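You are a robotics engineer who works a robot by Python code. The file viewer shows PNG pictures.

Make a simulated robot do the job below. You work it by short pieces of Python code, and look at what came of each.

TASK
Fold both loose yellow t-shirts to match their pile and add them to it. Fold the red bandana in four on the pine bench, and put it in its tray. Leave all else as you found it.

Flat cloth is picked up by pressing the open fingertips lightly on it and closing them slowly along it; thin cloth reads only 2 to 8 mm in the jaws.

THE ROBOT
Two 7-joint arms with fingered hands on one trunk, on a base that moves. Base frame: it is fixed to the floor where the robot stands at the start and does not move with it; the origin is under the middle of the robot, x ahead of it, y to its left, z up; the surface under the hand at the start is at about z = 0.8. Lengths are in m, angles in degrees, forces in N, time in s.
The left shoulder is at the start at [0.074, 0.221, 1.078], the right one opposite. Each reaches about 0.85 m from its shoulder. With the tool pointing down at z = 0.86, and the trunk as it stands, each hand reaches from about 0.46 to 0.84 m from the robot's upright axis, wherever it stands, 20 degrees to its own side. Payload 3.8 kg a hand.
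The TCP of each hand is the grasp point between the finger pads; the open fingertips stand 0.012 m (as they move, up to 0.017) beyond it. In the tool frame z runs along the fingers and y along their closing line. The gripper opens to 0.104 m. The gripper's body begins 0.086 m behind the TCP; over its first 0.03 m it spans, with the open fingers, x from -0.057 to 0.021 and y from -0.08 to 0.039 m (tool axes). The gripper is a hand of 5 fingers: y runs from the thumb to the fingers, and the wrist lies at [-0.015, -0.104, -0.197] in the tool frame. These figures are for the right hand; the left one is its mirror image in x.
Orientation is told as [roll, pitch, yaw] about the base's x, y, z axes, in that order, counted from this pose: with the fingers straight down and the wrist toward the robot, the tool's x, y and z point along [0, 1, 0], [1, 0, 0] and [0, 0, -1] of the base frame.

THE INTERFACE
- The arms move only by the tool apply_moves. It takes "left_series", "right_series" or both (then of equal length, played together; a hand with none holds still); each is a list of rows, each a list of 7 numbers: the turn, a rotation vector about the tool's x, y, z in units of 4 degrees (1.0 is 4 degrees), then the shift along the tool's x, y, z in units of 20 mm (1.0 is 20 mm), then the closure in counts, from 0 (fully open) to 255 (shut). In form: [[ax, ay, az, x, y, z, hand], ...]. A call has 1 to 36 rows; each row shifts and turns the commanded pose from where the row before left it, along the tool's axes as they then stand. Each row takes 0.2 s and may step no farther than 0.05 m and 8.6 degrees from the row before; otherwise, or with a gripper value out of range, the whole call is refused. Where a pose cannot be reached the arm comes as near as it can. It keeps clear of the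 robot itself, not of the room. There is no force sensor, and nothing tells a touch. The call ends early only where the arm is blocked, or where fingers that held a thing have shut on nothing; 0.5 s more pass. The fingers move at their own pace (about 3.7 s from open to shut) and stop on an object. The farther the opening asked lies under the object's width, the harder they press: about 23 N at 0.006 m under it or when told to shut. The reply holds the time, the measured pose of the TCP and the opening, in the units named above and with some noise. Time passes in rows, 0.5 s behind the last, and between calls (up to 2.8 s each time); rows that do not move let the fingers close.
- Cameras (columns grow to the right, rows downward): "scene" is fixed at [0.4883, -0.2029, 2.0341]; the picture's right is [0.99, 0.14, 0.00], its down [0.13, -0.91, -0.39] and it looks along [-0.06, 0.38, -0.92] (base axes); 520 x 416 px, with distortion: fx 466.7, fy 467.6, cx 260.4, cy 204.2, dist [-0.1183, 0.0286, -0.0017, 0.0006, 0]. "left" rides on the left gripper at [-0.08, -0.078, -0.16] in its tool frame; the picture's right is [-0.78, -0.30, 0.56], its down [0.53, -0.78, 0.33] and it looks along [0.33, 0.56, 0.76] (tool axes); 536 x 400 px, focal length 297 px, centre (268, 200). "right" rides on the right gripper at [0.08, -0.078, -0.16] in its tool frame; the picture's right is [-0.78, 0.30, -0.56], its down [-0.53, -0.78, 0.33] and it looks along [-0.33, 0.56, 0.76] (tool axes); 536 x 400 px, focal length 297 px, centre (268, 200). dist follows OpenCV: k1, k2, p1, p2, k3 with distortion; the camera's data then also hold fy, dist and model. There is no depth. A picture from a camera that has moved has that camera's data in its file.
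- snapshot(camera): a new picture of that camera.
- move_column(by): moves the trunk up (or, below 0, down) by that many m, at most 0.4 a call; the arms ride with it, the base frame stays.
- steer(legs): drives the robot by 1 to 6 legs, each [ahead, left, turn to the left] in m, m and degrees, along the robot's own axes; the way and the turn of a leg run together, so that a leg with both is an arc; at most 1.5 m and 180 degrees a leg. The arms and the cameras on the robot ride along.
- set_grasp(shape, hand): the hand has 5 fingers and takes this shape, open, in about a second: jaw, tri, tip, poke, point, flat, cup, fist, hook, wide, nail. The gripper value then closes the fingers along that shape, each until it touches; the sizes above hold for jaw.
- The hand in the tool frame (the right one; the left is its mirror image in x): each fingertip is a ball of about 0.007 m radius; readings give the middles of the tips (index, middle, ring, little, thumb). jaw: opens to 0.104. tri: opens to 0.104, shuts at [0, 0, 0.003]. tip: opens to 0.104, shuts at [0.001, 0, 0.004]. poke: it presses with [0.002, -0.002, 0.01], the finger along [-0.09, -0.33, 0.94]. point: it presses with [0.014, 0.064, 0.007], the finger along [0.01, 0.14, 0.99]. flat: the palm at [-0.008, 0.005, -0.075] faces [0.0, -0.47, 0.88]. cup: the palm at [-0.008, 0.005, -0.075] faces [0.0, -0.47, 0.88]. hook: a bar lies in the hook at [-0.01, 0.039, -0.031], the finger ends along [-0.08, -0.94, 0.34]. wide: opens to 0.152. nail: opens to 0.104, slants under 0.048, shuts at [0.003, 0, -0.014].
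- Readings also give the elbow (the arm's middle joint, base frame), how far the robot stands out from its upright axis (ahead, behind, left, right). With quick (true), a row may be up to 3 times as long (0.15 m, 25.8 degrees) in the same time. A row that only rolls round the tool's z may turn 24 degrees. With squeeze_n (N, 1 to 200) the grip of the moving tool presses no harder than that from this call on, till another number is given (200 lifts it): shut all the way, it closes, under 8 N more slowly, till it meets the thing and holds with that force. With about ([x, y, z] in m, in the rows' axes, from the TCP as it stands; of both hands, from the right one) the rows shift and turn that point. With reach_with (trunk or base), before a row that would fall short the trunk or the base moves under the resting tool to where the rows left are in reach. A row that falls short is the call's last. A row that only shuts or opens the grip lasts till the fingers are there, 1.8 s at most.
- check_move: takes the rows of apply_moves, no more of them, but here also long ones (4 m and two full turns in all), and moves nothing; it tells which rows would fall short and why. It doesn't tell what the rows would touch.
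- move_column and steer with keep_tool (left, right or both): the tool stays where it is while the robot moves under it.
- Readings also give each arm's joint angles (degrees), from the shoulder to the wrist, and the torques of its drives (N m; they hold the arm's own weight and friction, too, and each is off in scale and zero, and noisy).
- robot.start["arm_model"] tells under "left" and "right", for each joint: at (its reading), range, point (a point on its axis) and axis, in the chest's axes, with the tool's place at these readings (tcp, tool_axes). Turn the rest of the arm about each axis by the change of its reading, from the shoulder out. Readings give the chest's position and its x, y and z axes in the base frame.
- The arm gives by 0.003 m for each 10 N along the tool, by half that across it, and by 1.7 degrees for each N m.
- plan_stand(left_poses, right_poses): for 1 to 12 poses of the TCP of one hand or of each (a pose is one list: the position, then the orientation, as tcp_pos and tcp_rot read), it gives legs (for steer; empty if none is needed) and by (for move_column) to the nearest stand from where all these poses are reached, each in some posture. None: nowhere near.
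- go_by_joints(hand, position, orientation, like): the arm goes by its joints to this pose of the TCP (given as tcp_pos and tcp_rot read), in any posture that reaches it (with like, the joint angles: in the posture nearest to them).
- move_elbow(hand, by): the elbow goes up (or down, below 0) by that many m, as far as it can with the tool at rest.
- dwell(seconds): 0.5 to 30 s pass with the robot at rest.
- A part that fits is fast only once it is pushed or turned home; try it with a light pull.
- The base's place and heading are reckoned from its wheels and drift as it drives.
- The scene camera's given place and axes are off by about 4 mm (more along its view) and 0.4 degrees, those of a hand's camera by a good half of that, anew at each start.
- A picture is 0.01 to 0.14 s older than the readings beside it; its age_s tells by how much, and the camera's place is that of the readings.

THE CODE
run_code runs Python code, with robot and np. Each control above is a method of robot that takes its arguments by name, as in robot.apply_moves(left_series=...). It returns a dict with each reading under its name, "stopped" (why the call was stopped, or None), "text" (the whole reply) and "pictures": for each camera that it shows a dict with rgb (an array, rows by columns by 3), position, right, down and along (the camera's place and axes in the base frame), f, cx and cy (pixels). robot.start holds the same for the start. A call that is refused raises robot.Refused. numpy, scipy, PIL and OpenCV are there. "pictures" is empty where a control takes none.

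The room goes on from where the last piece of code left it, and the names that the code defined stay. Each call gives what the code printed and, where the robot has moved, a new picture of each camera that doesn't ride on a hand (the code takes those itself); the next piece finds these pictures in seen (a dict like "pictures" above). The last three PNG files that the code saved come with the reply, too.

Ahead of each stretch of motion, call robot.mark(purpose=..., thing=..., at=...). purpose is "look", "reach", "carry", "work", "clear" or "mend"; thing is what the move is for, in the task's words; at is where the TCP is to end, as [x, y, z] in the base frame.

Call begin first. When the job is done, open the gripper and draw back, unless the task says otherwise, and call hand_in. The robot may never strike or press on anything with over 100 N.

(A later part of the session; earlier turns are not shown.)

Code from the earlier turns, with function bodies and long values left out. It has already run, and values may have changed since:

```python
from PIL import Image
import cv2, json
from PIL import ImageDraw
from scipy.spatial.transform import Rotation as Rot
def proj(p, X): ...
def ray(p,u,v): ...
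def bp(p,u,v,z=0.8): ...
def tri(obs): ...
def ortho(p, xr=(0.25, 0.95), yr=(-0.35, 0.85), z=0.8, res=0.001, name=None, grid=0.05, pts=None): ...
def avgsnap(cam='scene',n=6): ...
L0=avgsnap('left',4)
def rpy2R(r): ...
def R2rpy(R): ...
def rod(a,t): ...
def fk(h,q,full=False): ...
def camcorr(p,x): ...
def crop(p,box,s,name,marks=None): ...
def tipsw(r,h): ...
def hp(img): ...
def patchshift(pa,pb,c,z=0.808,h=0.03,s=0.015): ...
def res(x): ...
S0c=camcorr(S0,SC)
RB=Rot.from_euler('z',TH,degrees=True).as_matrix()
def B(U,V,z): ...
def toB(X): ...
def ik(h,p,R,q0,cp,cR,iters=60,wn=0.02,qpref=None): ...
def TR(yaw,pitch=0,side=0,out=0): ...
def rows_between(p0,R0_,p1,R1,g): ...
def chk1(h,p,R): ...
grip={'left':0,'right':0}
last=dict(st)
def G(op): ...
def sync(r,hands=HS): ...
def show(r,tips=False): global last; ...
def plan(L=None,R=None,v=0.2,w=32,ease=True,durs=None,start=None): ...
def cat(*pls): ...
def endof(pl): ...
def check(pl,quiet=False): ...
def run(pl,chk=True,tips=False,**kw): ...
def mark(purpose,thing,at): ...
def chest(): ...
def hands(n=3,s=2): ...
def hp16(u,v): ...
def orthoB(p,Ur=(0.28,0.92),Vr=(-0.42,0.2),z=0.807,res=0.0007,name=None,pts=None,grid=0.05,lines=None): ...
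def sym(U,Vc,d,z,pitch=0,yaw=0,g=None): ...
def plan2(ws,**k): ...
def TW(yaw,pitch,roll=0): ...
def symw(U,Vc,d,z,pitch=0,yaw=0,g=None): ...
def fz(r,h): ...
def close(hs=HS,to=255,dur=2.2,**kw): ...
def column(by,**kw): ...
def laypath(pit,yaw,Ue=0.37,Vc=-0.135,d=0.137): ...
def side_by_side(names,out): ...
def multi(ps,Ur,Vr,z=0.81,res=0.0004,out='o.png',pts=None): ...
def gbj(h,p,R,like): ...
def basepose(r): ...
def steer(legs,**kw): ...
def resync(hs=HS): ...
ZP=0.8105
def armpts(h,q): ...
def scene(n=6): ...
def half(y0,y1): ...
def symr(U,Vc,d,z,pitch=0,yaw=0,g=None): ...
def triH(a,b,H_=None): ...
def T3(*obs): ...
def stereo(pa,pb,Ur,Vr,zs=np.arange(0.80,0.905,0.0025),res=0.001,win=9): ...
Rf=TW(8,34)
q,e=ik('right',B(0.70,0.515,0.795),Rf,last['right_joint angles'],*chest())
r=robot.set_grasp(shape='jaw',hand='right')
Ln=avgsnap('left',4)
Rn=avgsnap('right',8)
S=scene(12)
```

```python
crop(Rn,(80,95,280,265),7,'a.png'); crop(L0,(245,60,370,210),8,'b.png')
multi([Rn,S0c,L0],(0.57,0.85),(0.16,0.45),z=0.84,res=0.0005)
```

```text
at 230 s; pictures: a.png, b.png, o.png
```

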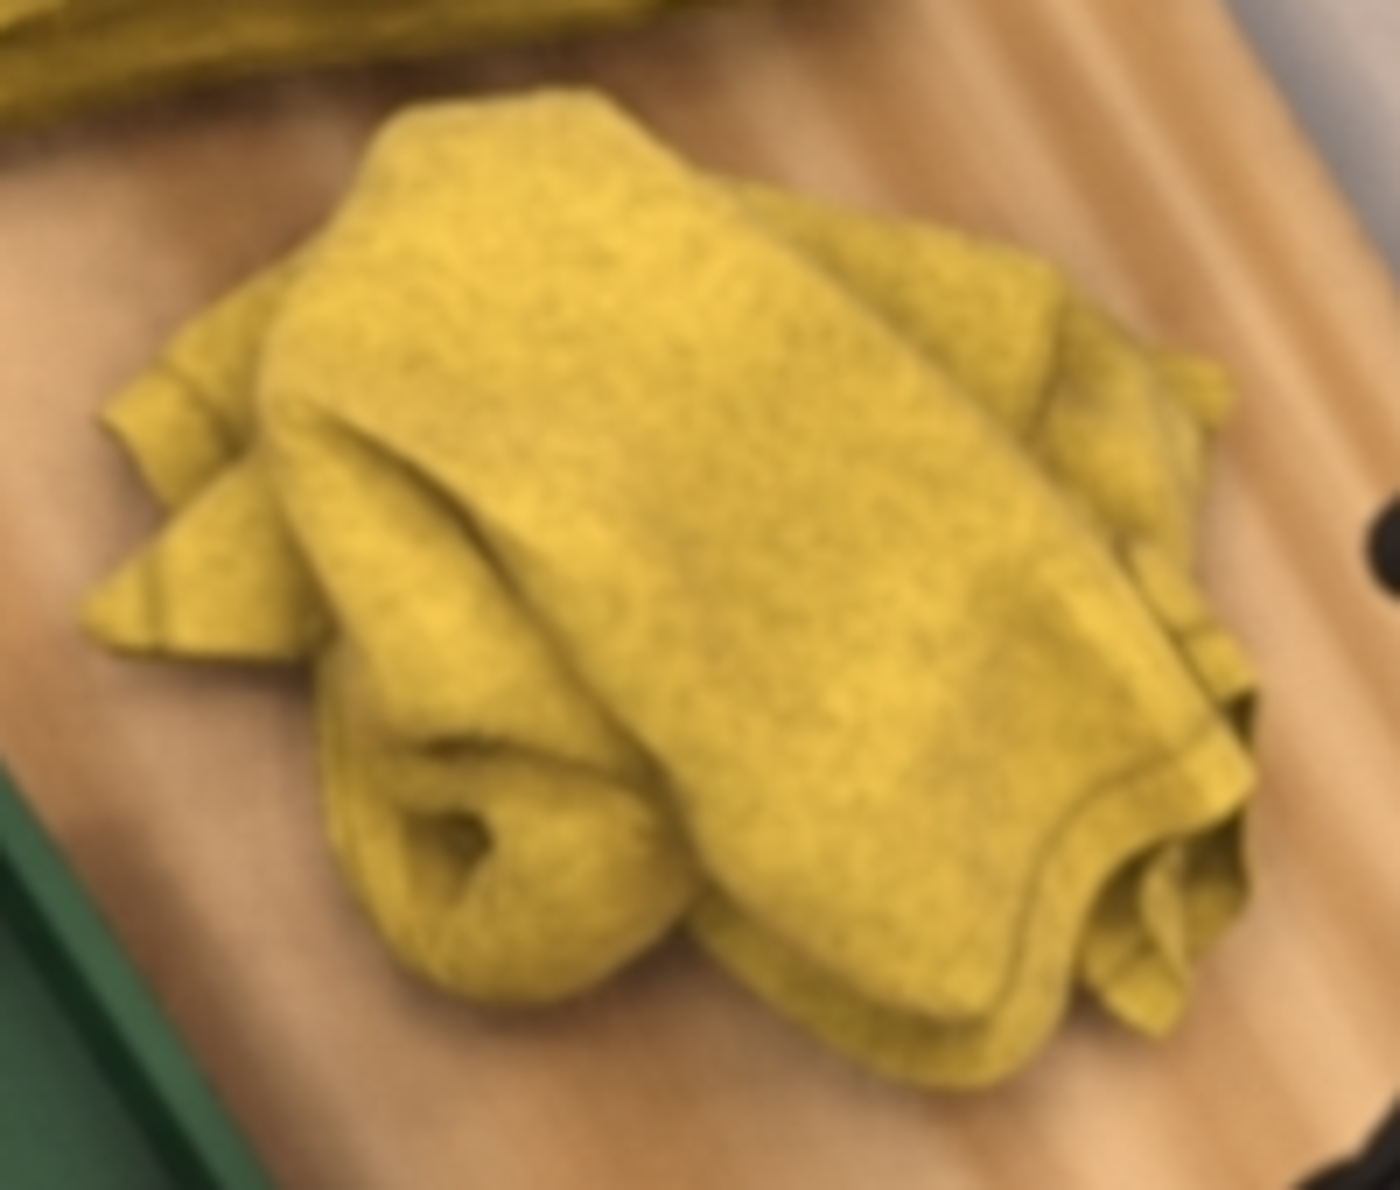

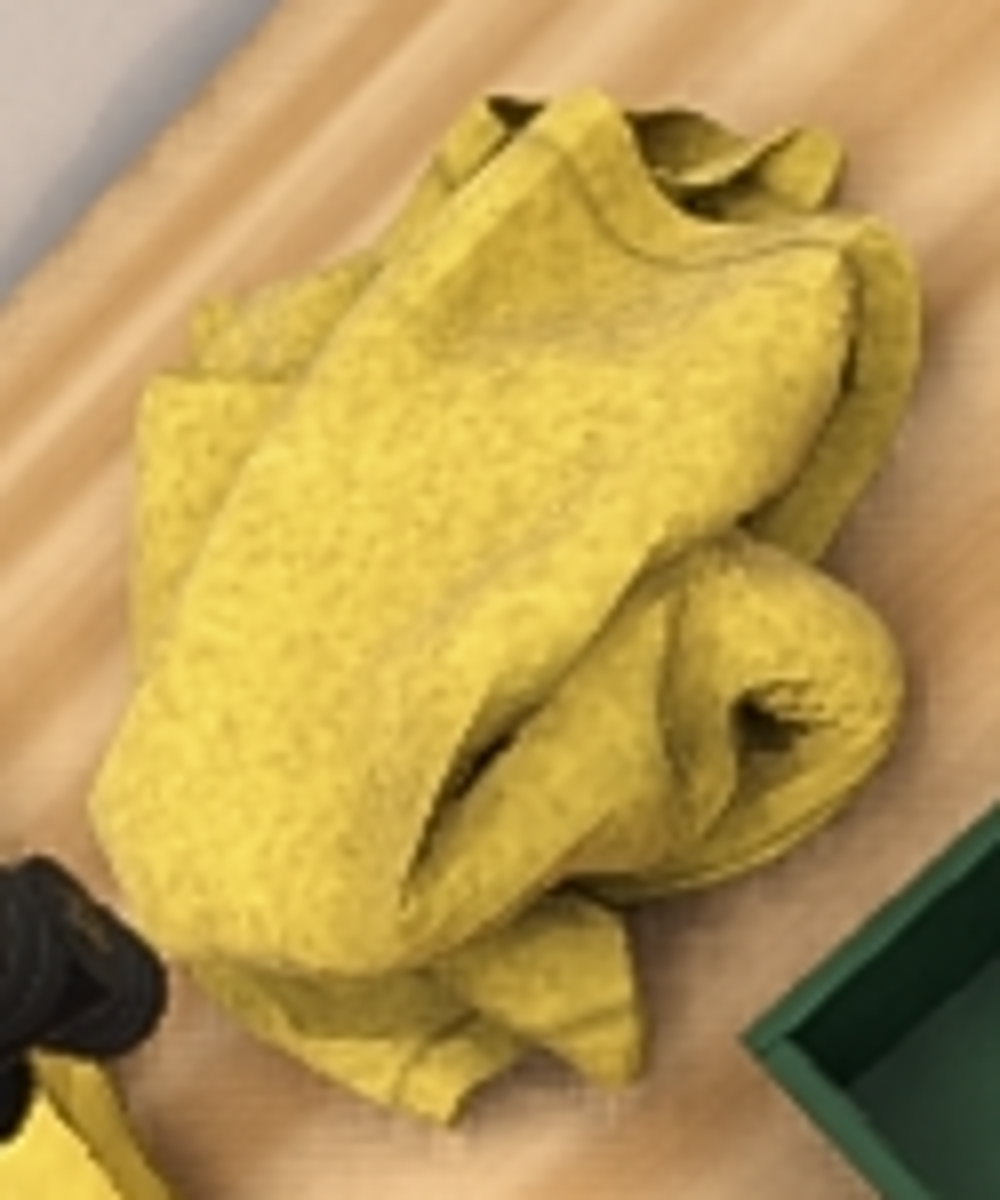

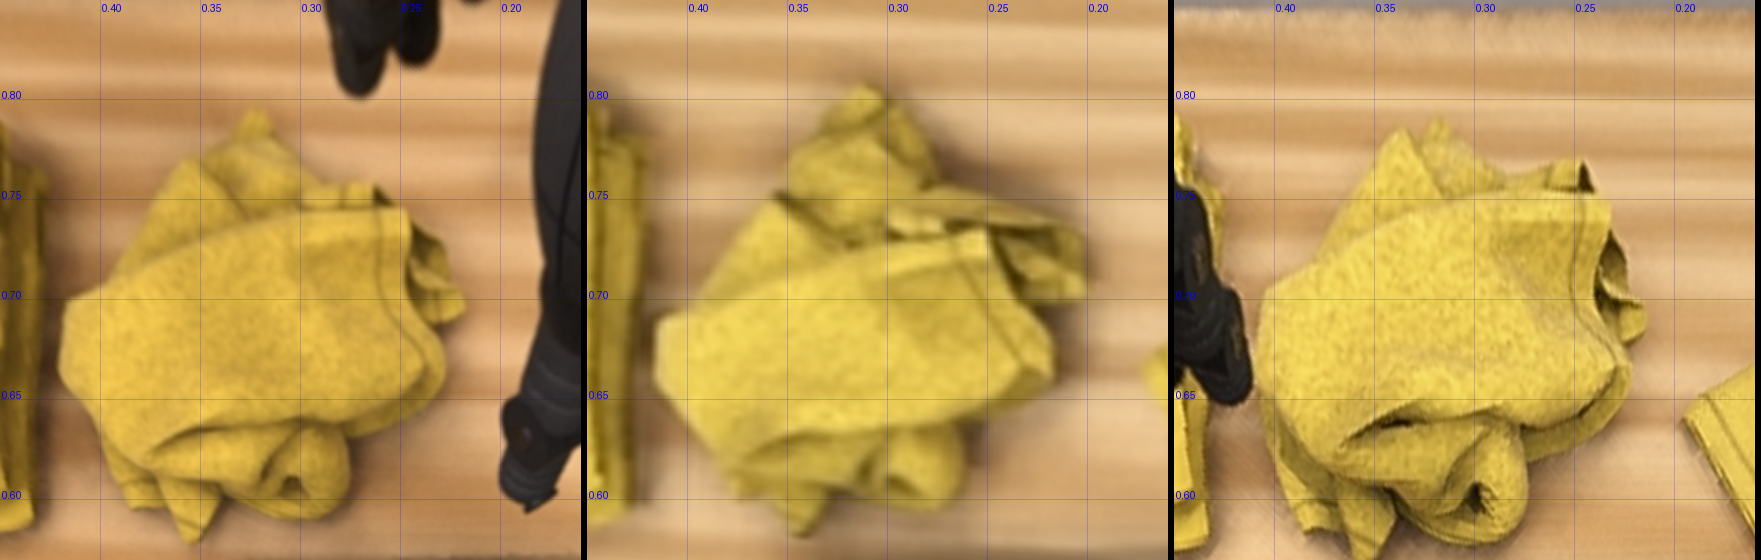

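```python
S0d=dict(S0c); S0d['position']=S0c['position']+B(0.0,0.004,0)
L0d=dict(L0); L0d['position']=L0['position']+B(0.0,0.006,0)
print('hem far',T3((Rn,258.6,205.7),(L0d,318.8,71.3),(S0d,355.9,185)),T3((Rn,258.6,205.7),(S0d,355.9,185)))
print('hem fold2',T3((Rn,80+1255/7,95+690/7),(L0d,245+485/8,60+97/8)))
print('hem near',T3((Rn,80+990/7,95+1015/7),(L0d,245+843/8,60+250/8),(S0d,280+415/8,60+1052/8)))
print('low tip',T3((Rn,80+1160/7,95+1035/7),(L0d,245+835/8,60+135/8),(S0d,280+535/8,60+1135/8)))
pA=plan(R=[((0.70,0.235,0.93),TW(10,0),G(0.04))],L=[((0.56,0.60,1.0),TR(-45,8))],v=0.15)
mark('reach','crumpled yellow t-shirt',(0.725,0.26,0.85))
r=run(pA); Rq=avgsnap('right',8); crop(Rq,(130,150,400,380),5,'a.png')
```

```text
hem far (array([0.731, 0.246, 0.857]), [(np.float64(0.8), np.float64(2.1)), (np.float64(-2.4), np.float64(0.9)), (np.float64(-0.4), np.float64(0.3))]) (array([0.733, 0.249, 0.854]), [(np.float64(-0.1), np.float64(0.4)), (np.float64(0.1), np.float64(-0.2))])
hem fold2 (array([0.727, 0.261, 0.876]), [(np.float64(-0.1), np.float64(0.5)), (np.float64(-0.5), np.float64(0.0))])
hem near (array([0.666, 0.236, 0.843]), [(np.float64(-0.5), np.float64(1.4)), (np.float64(-0.8), np.float64(0.1)), (np.float64(0.2), np.float64(-0.1))])
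low tip (array([0.709, 0.214, 0.819]), [(np.float64(0.9), np.float64(1.0)), (np.float64(-0.3), np.float64(0.8)), (np.float64(0.1), np.float64(-0.3))])
t 233.0 stopped None chest [-0.0497, 0.4882, 1.0855] base [-0.0865, 0.4861, 10.7]
  left B [0.5601 0.5996 1.0003] err mm [ 0.1 -0.4  0.3] deg [ 0.2  0.4 -0.3] gap 0.0354 q [72.9, 37.4, -33.5, 110.3, 64.2, -89.7, 4.5] tq [13.03, 1.61, 6.17, 2.14, -0.14, 0.84, 0.18]
  right B [0.7    0.2352 0.9297] err mm [ 0.   0.2 -0.3] deg [ 0.1  0.4 -0. ] gap 0.0387 q [110.7, 47.5, -93.4, 75.8, 82.2, -58.5, 21.4] tq [16.43, -0.99, 5.82, 0.81, -0.37, 0.73, 0.04]
at 233 s; pictures: scene, a.png
```

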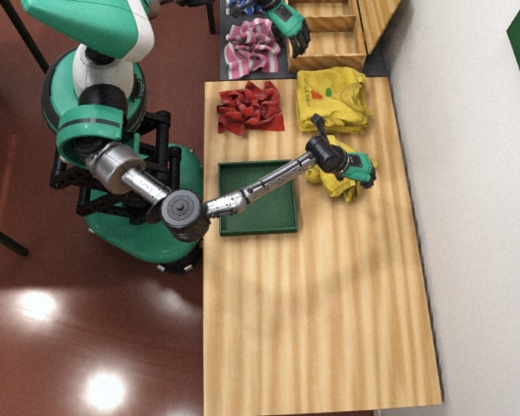

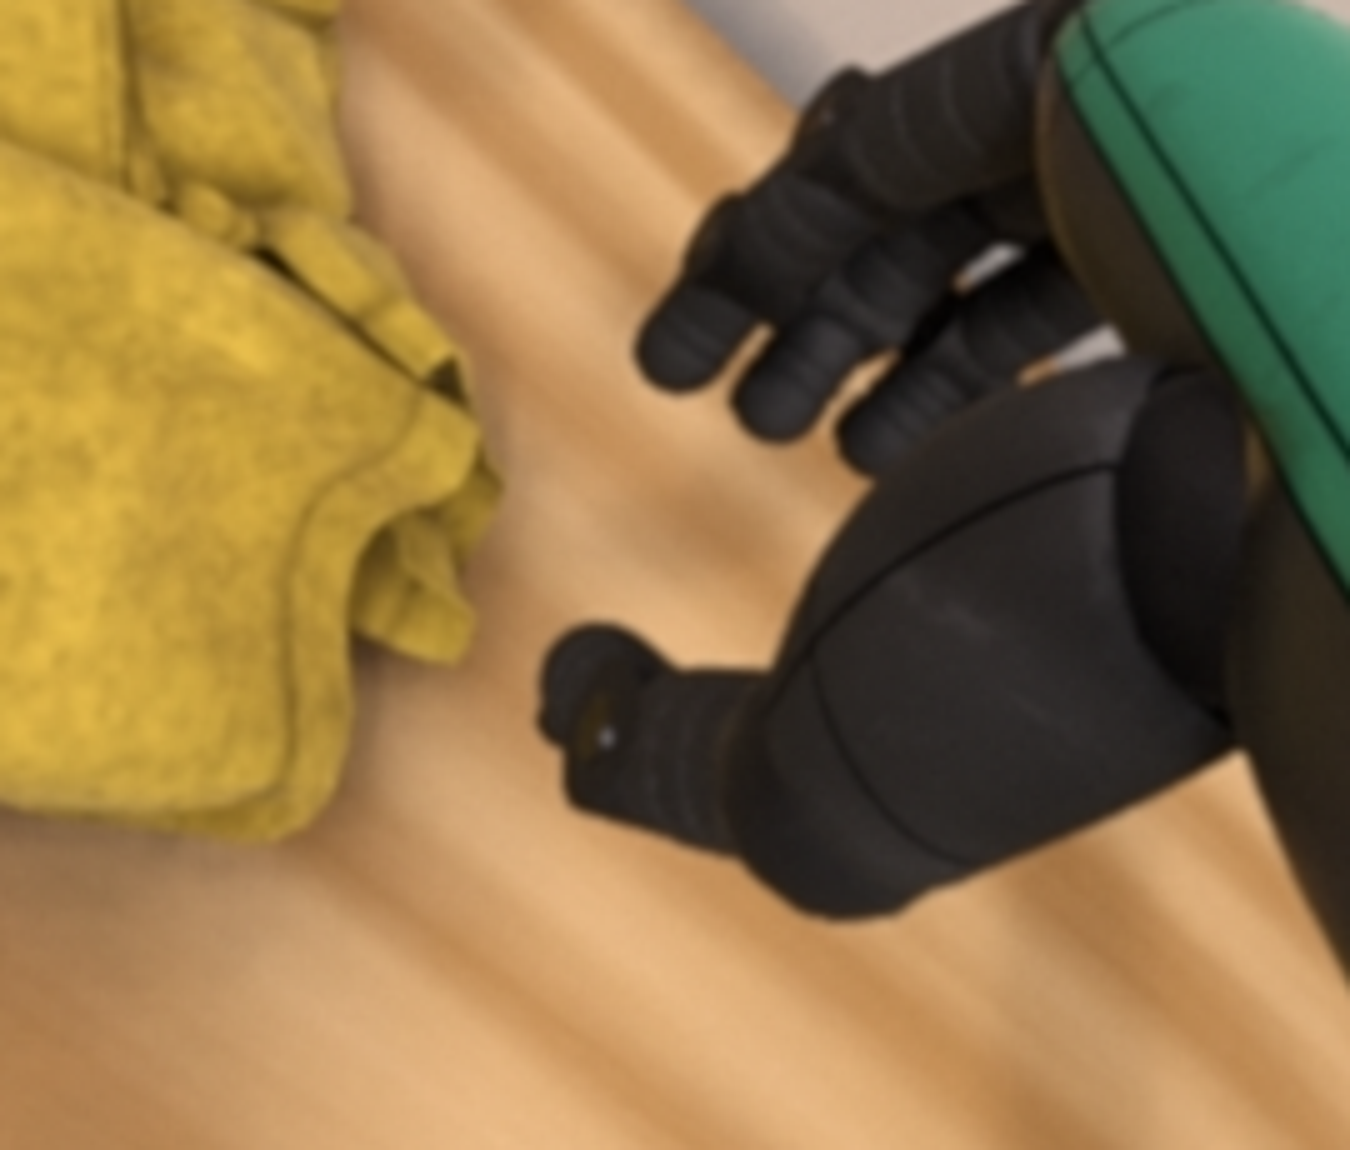

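```python
print('low tip',T3((Rn,245.7,242.9),(Rq,130+462/5,150+660/5)))
print('fold',T3((Rn,80+1250/7,95+895/7),(Rq,130+502/5,150+490/5)))
print('hem far',T3((Rn,258.6,205.7),(Rq,130+477/5,150+430/5)))
multi([Rq,Rn,S0d],(0.64,0.79),(0.17,0.32),z=0.815,res=0.0003)
```

```text
low tip (array([0.714, 0.214, 0.812]), [(np.float64(0.7), np.float64(0.1)), (np.float64(-1.0), np.float64(0.2))])
fold (array([0.745, 0.228, 0.82 ]), [(np.float64(0.3), np.float64(0.0)), (np.float64(-0.4), np.float64(0.1))])
hem far (array([0.731, 0.248, 0.858]), [(np.float64(0.6), np.float64(0.1)), (np.float64(-0.9), np.float64(0.1))])
at 233 s; pictures: o.png
```

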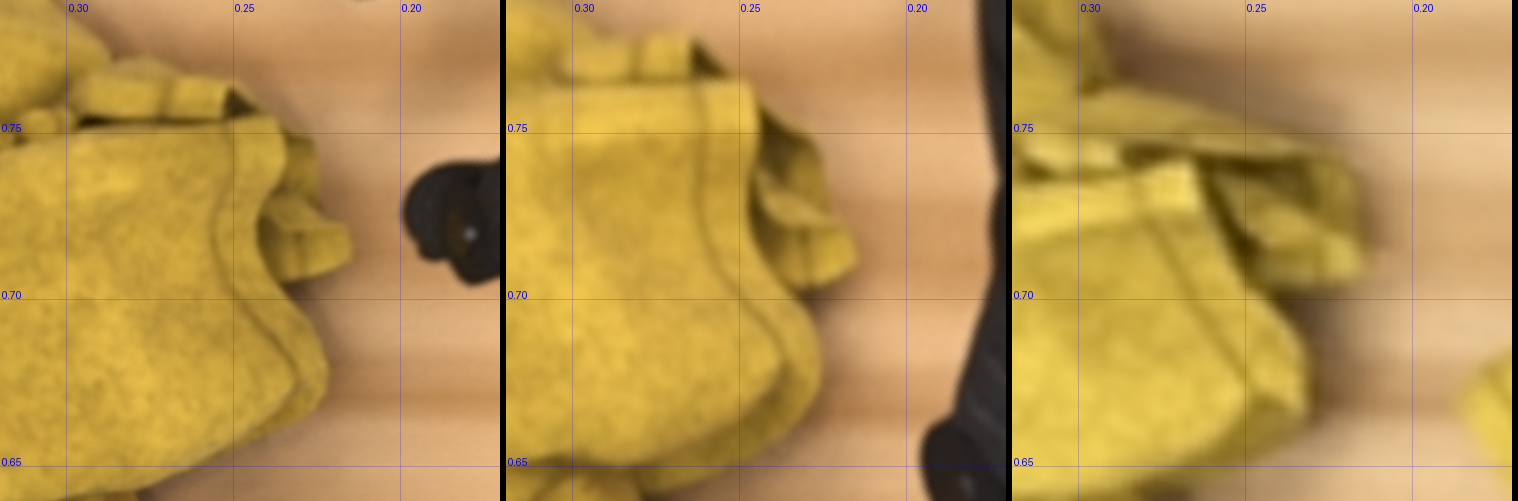

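```python
mark('reach','crumpled yellow t-shirt (hem)',(0.715,0.223,ZP))
pA=plan(R=[((0.715,0.215,0.85),TW(15,0),G(0.03)),((0.715,0.223,0.8115),)],v=0.1,durs=[None,0.7])
pB=plan(R=[(None,None,255)],durs=[1.7],ease=False,start=endof(pA))
pC=plan(R=[((0.705,0.19,0.85),),((0.68,0.13,0.93),)],v=0.1,start=endof(pB))
if check(cat(pA,pB,pC)):
    r=run(cat(pA,pB),tips=True); mark('carry','crumpled yellow t-shirt',(0.6,-0.25,1.2)); r=run(pC,tips=True); S=scene(); H=hands()
```

```text
check 31 rows: every row is in reach
t 238.0 stopped None chest [-0.05, 0.4883, 1.0863] base [-0.0865, 0.4861, 10.7]
  left B [0.5601 0.5997 1.0003] err mm [ 0.1 -0.3  0.3] deg [ 0.2  0.3 -0.3] gap 0.0354 q [72.8, 37.4, -33.5, 110.3, 64.1, -89.6, 4.5] tq [13.5, 1.54, 6.08, 2.26, -0.16, 0.76, 0.19]
     tips [[-0.0059, 0.0255, 0.0037], [0.0111, 0.0258, 0.0041], [0.028, 0.0245, 0.0017], [0.0425, 0.0279, -0.012], [-0.0004, -0.0256, 0.0027]]
  right B [0.7147 0.2243 0.8118] err mm [-0.3  1.3  0.3] deg [-0.   0.4  0.2] gap 0.007 q [98.4, 44.9, -94.6, 67.7, 83.5, -45.0, 11.3] tq [16.26, 0.09, 5.23, 0.92, -0.15, 0.75, 0.0]
     tips [[0.0046, 0.0118, 0.0041], [-0.0107, 0.0084, 0.0027], [-0.0263, 0.005, -0.0002], [-0.0427, 0.0081, -0.0124], [0.0015, -0.0005, -0.0009]]
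t 240.6 stopped None chest [-0.0501, 0.4883, 1.0864] base [-0.0865, 0.4861, 10.7]
  left B [0.5601 0.5997 1.0003] err mm [ 0.1 -0.3  0.3] deg [ 0.2  0.3 -0.3] gap 0.0354 q [72.7, 37.5, -33.5, 110.2, 64.1, -89.5, 4.4] tq [13.56, 1.37, 5.97, 2.27, -0.15, 0.77, 0.17]
     tips [[-0.0059, 0.0255, 0.0037], [0.0111, 0.0258, 0.0041], [0.028, 0.0245, 0.0017], [0.0425, 0.0279, -0.012], [-0.0004, -0.0256, 0.0027]]
  right B [0.6797 0.1303 0.9301] err mm [-0.3  0.3  0.1] deg [-0.1  0.3  0.2] gap 0.0059 q [107.8, 58.1, -88.9, 72.5, 91.5, -58.7, -0.4] tq [15.19, -1.75, 5.94, 0.8, 0.03, 0.74, -0.03]
     tips [[0.0068, 0.0112, 0.0041], [-0.0107, 0.0084, 0.0027], [-0.0263, 0.005, -0.0002], [-0.0417, 0.0058, -0.0118], [0.0015, -0.0005, -0.0009]]
at 242 s; pictures: scene, hands.png
```

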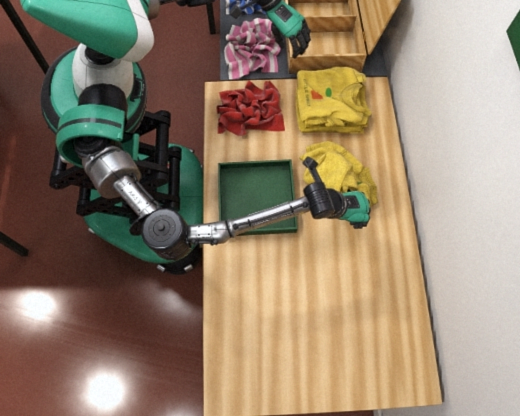

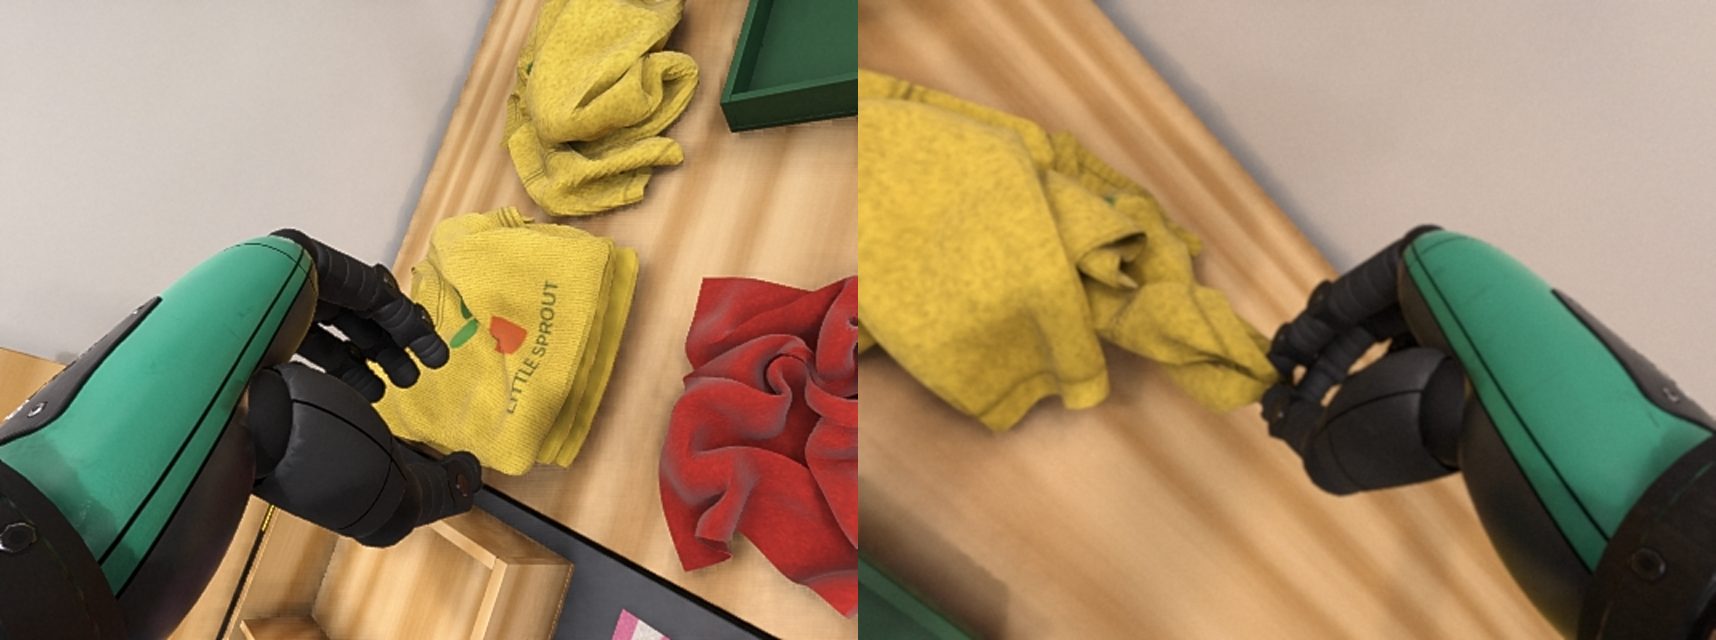

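```python
pl=plan(R=[((0.69,0.15,1.15),TW(18,25)),((0.70,0.20,1.40),TW(25,60))],L=[((0.55,0.60,1.04),TW(-55,22)),((0.56,0.60,1.10),TW(-65,40))],v=0.18)
if check(pl):
    r=run(pl); 
    r=steer([[0,-0.58,0]]); resync()
    S=scene(); H=hands(); crop(S,(260,180,500,416),5,'c.png')
```

```text
check 16 rows: every row is in reach
t 249.0 stopped None chest [-0.0502, 0.4882, 1.0875] base [-0.0865, 0.4861, 10.7]
  left B [0.5602 0.5996 1.1009] err mm [ 0.2 -0.4  0.9] deg [ 0.3  0.5 -0. ] gap 0.0354 q [61.4, 35.5, -11.0, 104.8, 93.2, -71.7, -23.3] tq [12.89, 3.09, 4.49, 3.17, 0.37, 1.02, 0.22]
  right B [0.6995 0.1982 1.4004] err mm [-0.5 -1.8  0.4] deg [-0.1  0.   0. ] gap 0.0055 q [127.2, 48.6, -65.5, 60.7, 102.4, -39.5, -13.5] tq [13.81, -3.48, 3.94, 2.36, 0.09, 1.42, 0.0]
t 253.0 stopped None chest [0.0588, -0.0868, 1.0875] base [0.027, -0.0939, 10.6]
  left B [0.5604 0.0136 1.1006] err mm [-3.   5.6  0.6] deg [ 0.4  0.5 -0. ] gap 0.0354 q [61.4, 35.5, -11.0, 104.8, 93.1, -71.7, -23.3] tq [13.02, 2.94, 4.66, 3.03, 0.39, 1.02, 0.19]
  right B [ 0.6993 -0.3882  1.3999] err mm [-3.4  4.  -0.1] deg [-0.1  0.1  0. ] gap 0.0055 q [127.2, 48.6, -65.5, 60.8, 102.3, -39.5, -13.4] tq [14.22, -3.56, 3.89, 2.3, 0.22, 1.37, 0.0]
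base in bench frame [ 0.009  -0.0973  0.    ] -0.16000000000000014
resync left [-3.1  6.1  0.8] vs measured [-0.1  0.6  0.2]
resync right [-3.3  4.5 -0.1] vs measured [0.1 0.5 0. ]
at 254 s; pictures: scene, hands.png, c.png
```

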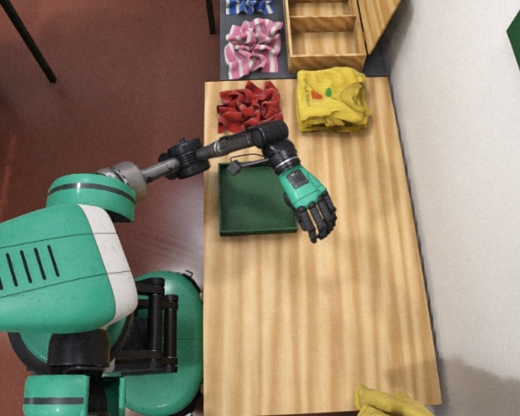

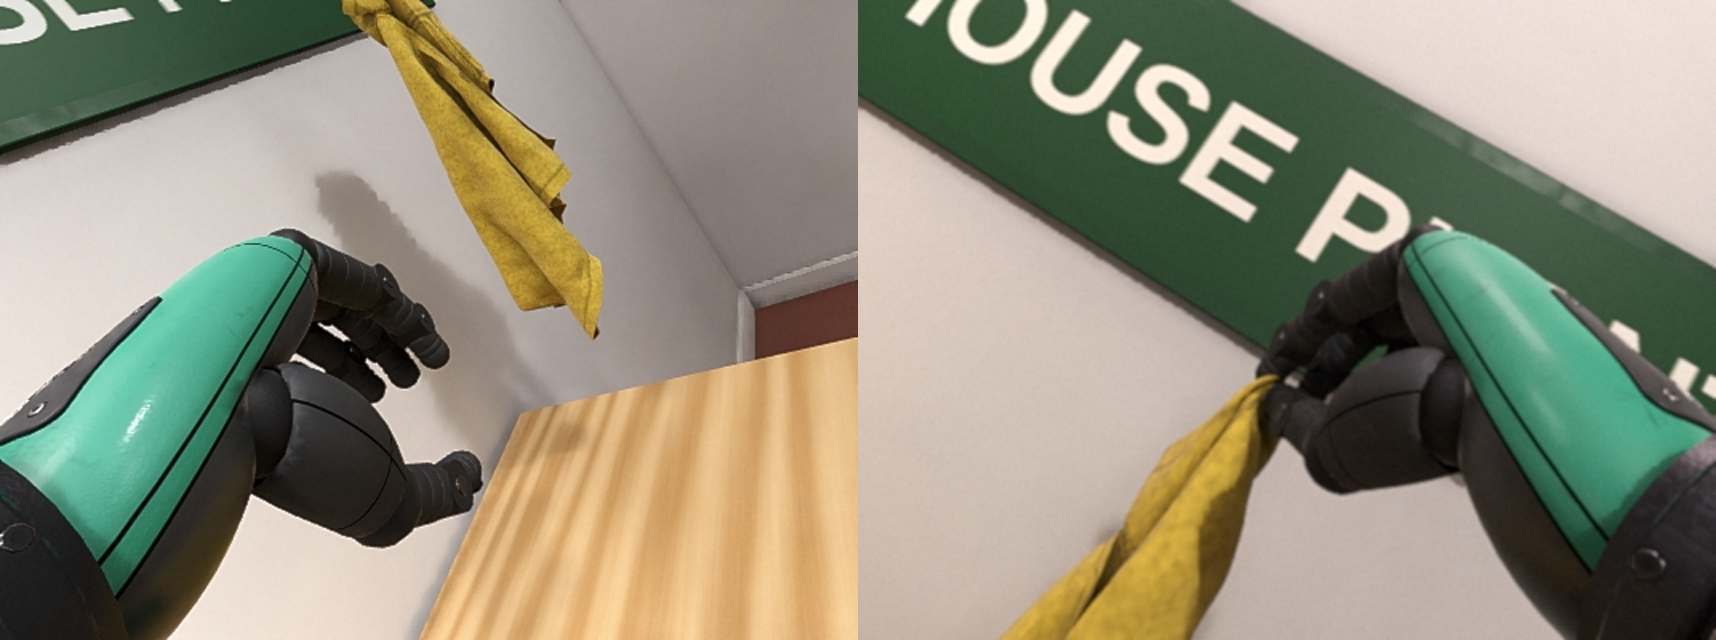

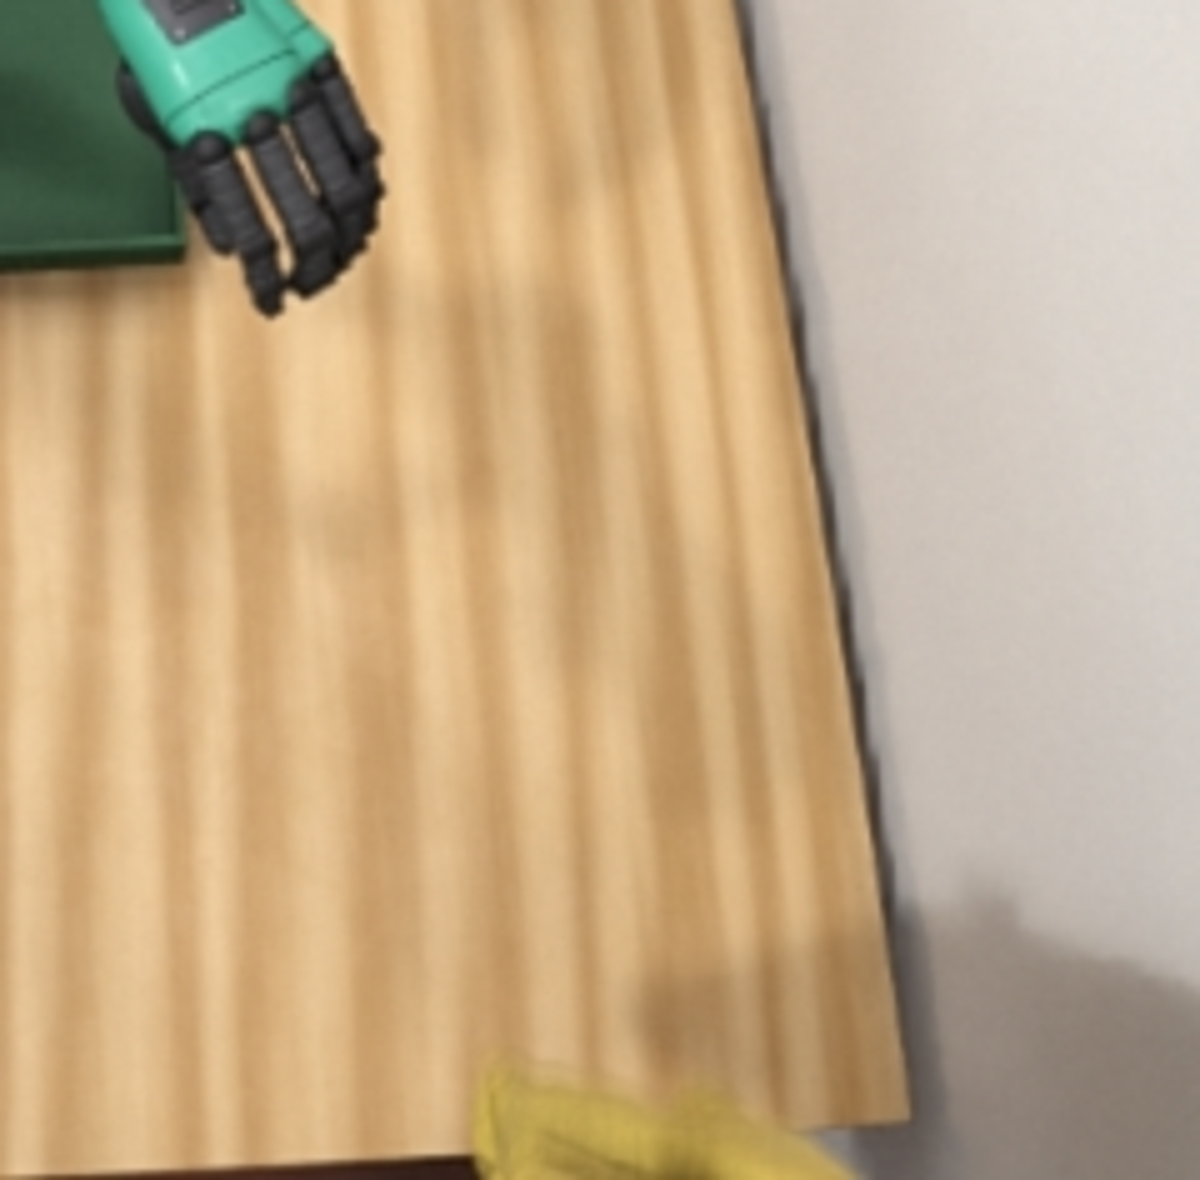

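```python
crop(H['left'],(200,0,400,220),5,'a.png')
pl=plan(R=[((0.66,-0.16,1.40),TW(30,60))],L=[((0.52,0.10,1.12),TW(-58,45))],v=0.12)
if check(pl):
    r=run(pl); r=robot.dwell(seconds=2.0)
    S=scene(); Ln=avgsnap('left',3); Rn=avgsnap('right',4); crop(S,(300,220,500,416),5,'c.png'); crop(Ln,(0,0,536,400),3,'b.png')
```

```text
check 13 rows: every row is in reach
t 257.2 stopped None chest [0.0589, -0.0859, 1.0876] base [0.027, -0.0939, 10.6]
  left B [0.5199 0.1001 1.12  ] err mm [-0.1  0.1  0. ] deg [ 0.1 -0.   0. ] gap 0.0354 q [47.6, 43.2, 8.1, 113.4, 99.7, -71.8, -21.9] tq [10.51, 6.66, 4.16, 2.34, 0.46, 0.98, 0.16]
  right B [ 0.6593 -0.1598  1.4003] err mm [-0.7  0.2  0.3] deg [ 0.   0.1 -0. ] gap 0.0055 q [133.3, 37.9, -75.9, 79.7, 71.4, -34.4, 32.2] tq [14.05, -1.84, 4.9, -0.6, -0.53, 1.18, 0.05]
at 260 s; pictures: scene, a.png, c.png, b.png
```

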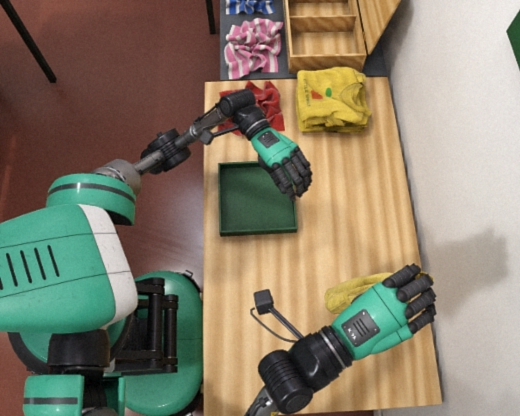

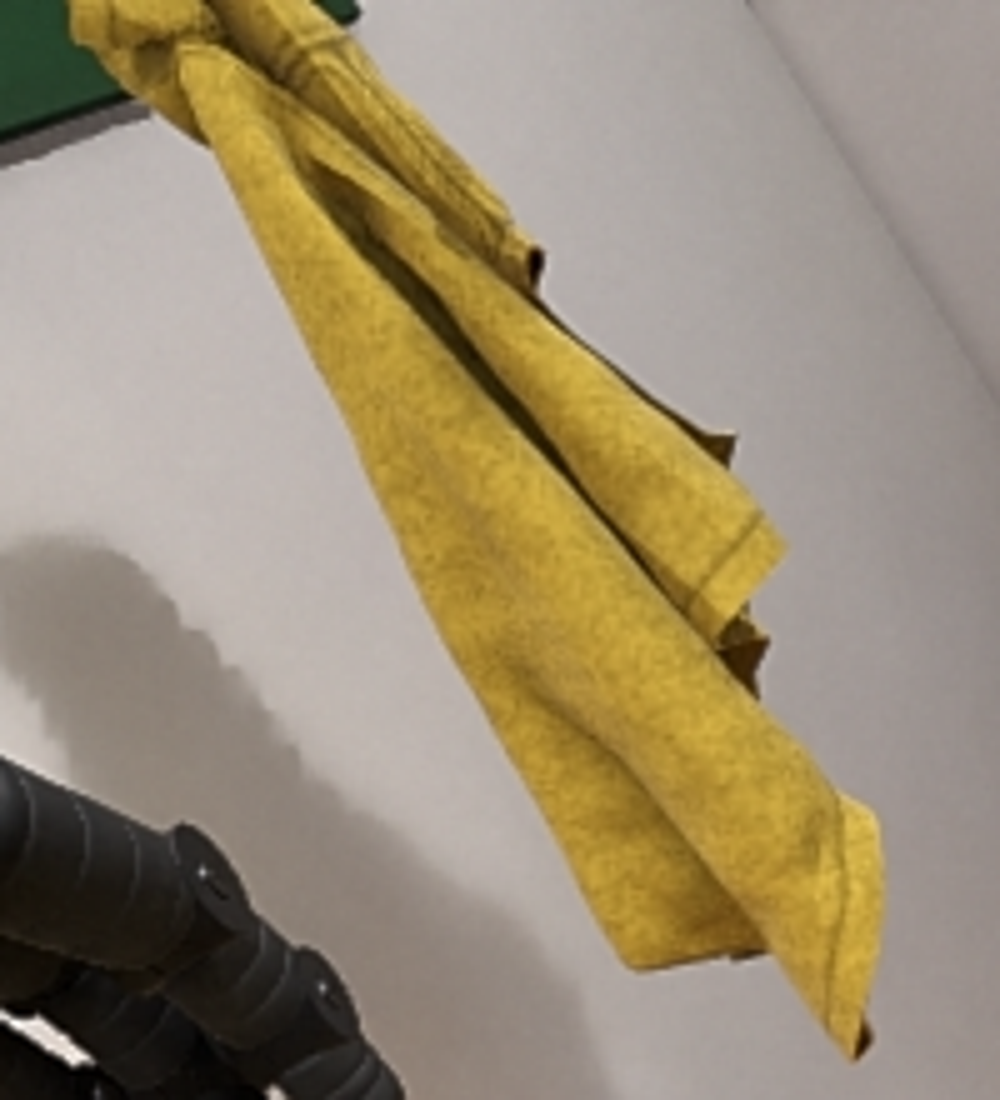

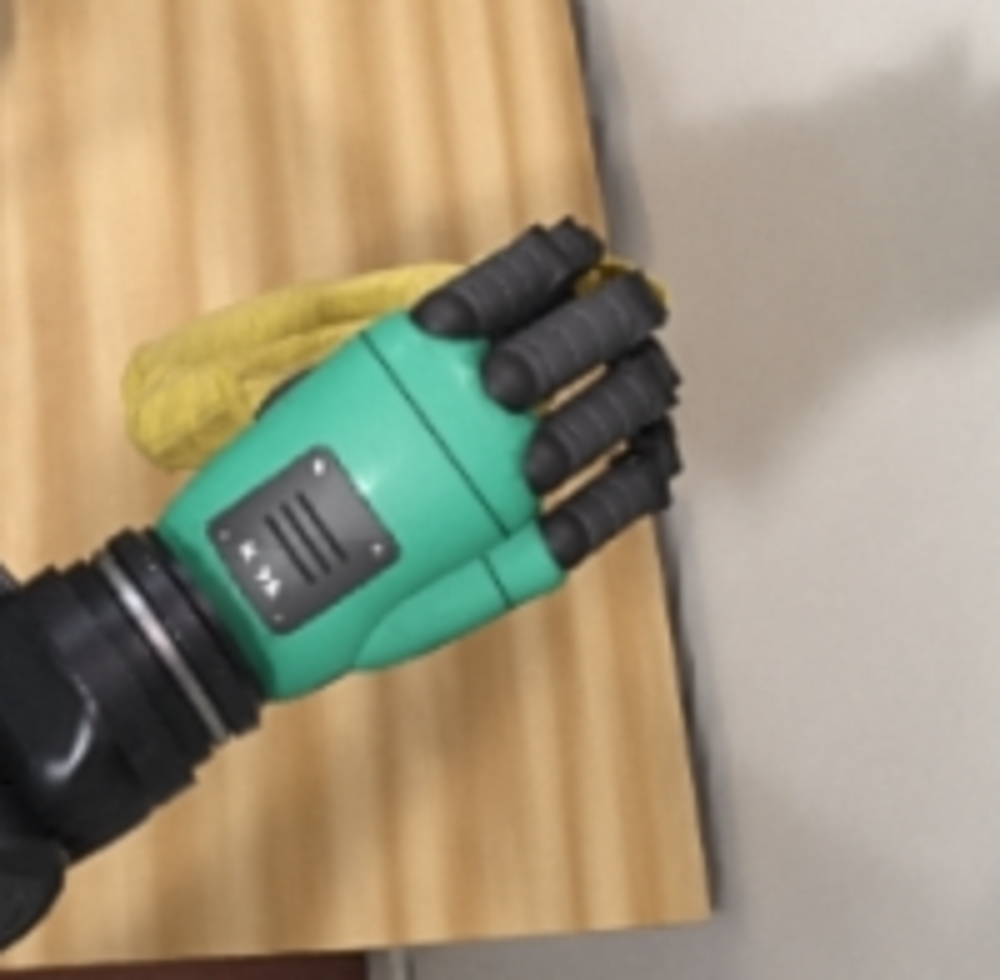

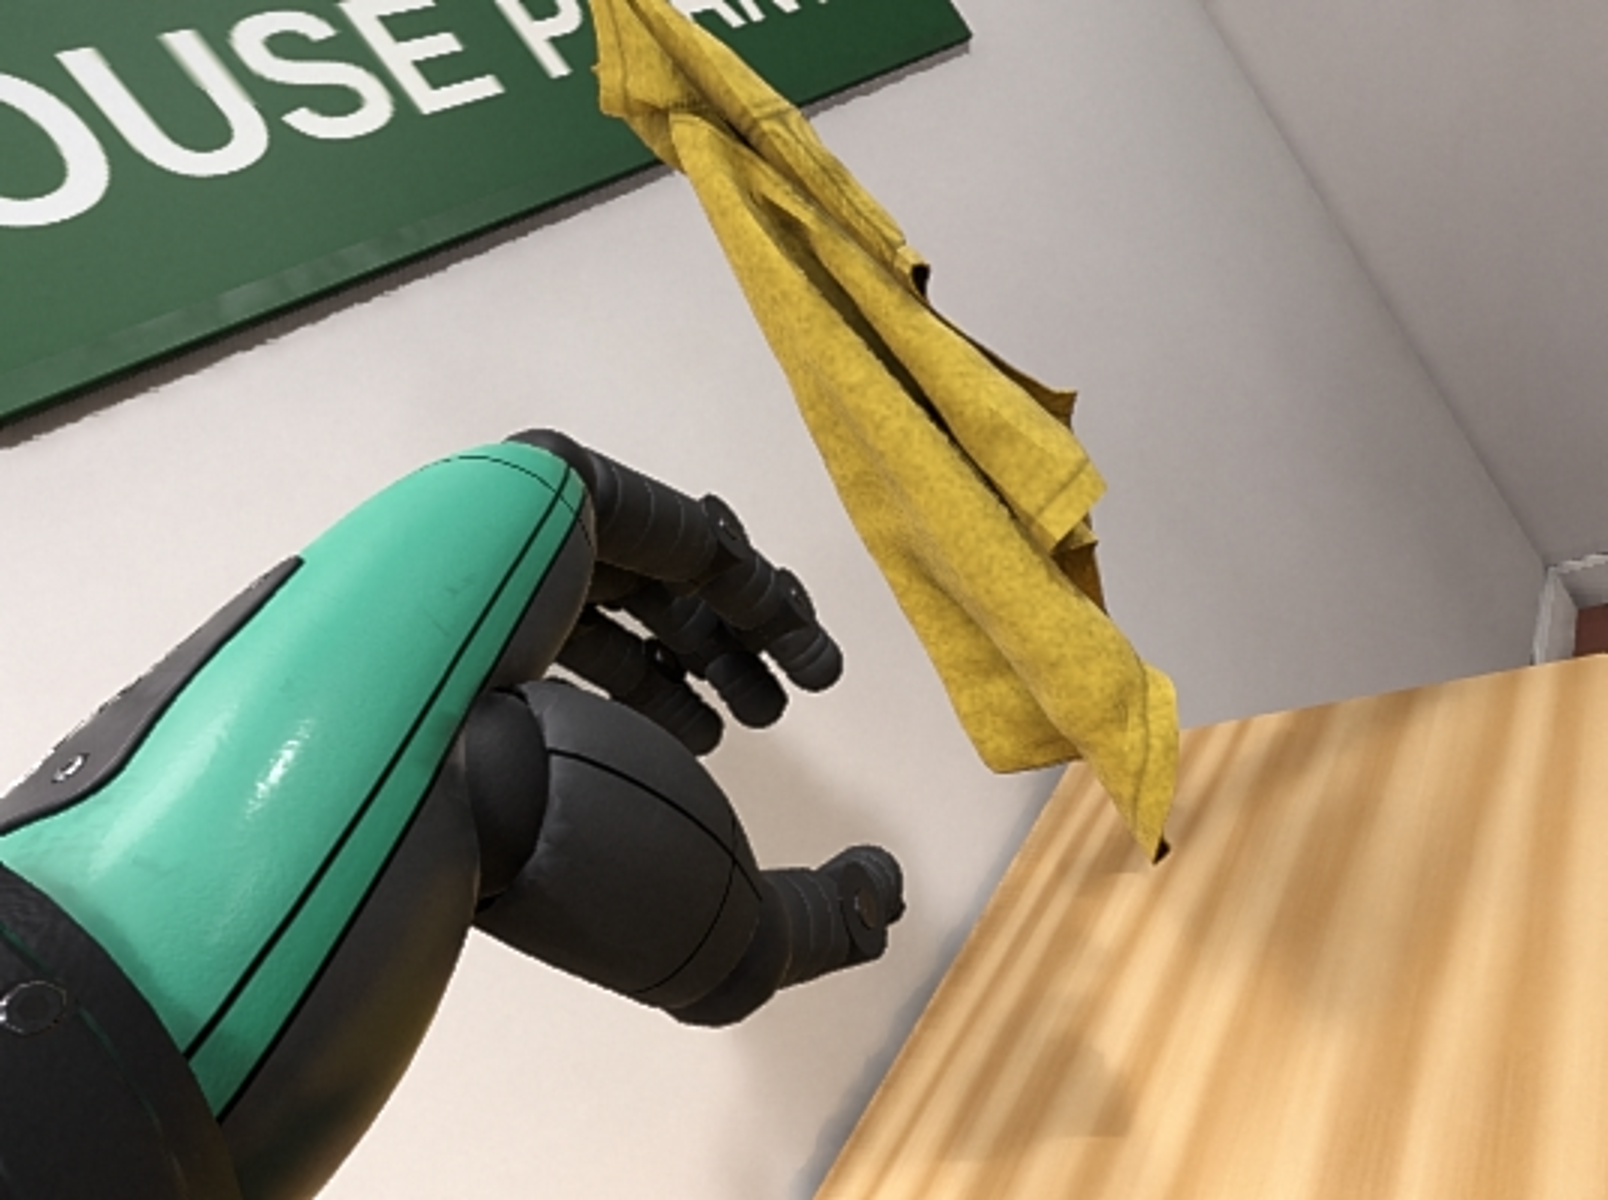

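```python
La=dict(H['left'])
# move the earlier view along with the hanging shirt
pa=B(0.6993,-0.3882,1.3999); pb=B(0.6593,-0.1598,1.4003); Rz=Rot.from_euler('z',5,degrees=True).as_matrix()
La['position']=pb+Rz@(La['position']-pa)
for k in ['right','down','along']: La[k]=Rz@La[k]
for nm,a,b in [('low',(857,1060),(1158,862)),('left corner',(635,968),(995,772)),('near hem',(788,548),(1105,490)),('collar1',(545,250),(929,266)),('collar2',(736,436),(1076,392)),('hem bend',(840,792),(1143,662))]:
    print(nm,T3((La,200+a[0]/5,a[1]/5),(Ln,b[0]/3,b[1]/3)))
def vview(p,c,n,w=0.3,zr=(0.82,1.45),res=0.0006):
    # picture on the vertical plane through c (bench xy) seen along n
    n=np.array(n,float); n/=np.linalg.norm(n); rt=np.array([n[1],-n[0]])
    s=np.arange(-w/2,w/2,res); z=np.arange(zr[1],zr[0],-res); ZZ,SS=np.meshgrid(z,s,indexing='ij')
    X=np.stack([c[0]+SS*rt[0],c[1]+SS*rt[1],ZZ],-1).reshape(-1,3)@RB.T
    uv=proj(p,X).reshape(ZZ.shape+(2,)).astype(np.float32)
    im=Image.fromarray(cv2.remap(np.ascontiguousarray(p['rgb']),uv[...,0],uv[...,1],cv2.INTER_CUBIC)); d=ImageDraw.Draw(im,'RGBA')
    for zz in np.arange(np.ceil(zr[0]*20)/20,zr[1],0.05): r_=(zr[1]-zz)/res; d.line([(0,r_),(im.width,r_)],fill=(0,0,255,40)); d.text((2,r_-11),f'{zz:.2f}',fill=(0,0,255))
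    d.line([(im.width/2,0),(im.width/2,im.height)],fill=(0,0,255,40))
    return np.array(im)
c=(0.66,-0.16)
print(toB(La['position']),toB(Ln['position']))
Image.fromarray(np.hstack([vview(p,c,np.array(c)-toB(p['position'])[:2]) for p in [La,Ln,Rn]])).save('o.png')
```

```text
low (array([ 0.631, -0.083,  0.919]), [(np.float64(-0.2), np.float64(-0.0)), (np.float64(0.2), np.float64(0.1))])
left corner (array([ 0.691, -0.088,  0.982]), [(np.float64(0.2), np.float64(0.1)), (np.float64(-0.2), np.float64(-0.1))])
near hem (array([ 0.558, -0.108,  1.088]), [(np.float64(-0.5), np.float64(-0.1)), (np.float64(0.6), np.float64(0.2))])
collar1 (array([ 0.576, -0.124,  1.202]), [(np.float64(0.3), np.float64(0.5)), (np.float64(-0.4), np.float64(-0.6))])
collar2 (array([ 0.587, -0.178,  1.117]), [(np.float64(-0.1), np.float64(-0.0)), (np.float64(0.1), np.float64(0.1))])
hem bend (array([ 0.597, -0.117,  1.004]), [(np.float64(-0.8), np.float64(-0.1)), (np.float64(1.1), np.float64(0.3))])
[0.33451504 0.32878125 1.174     ] [0.36323989 0.20061194 1.1781    ]
at 260 s; pictures: o.png
```

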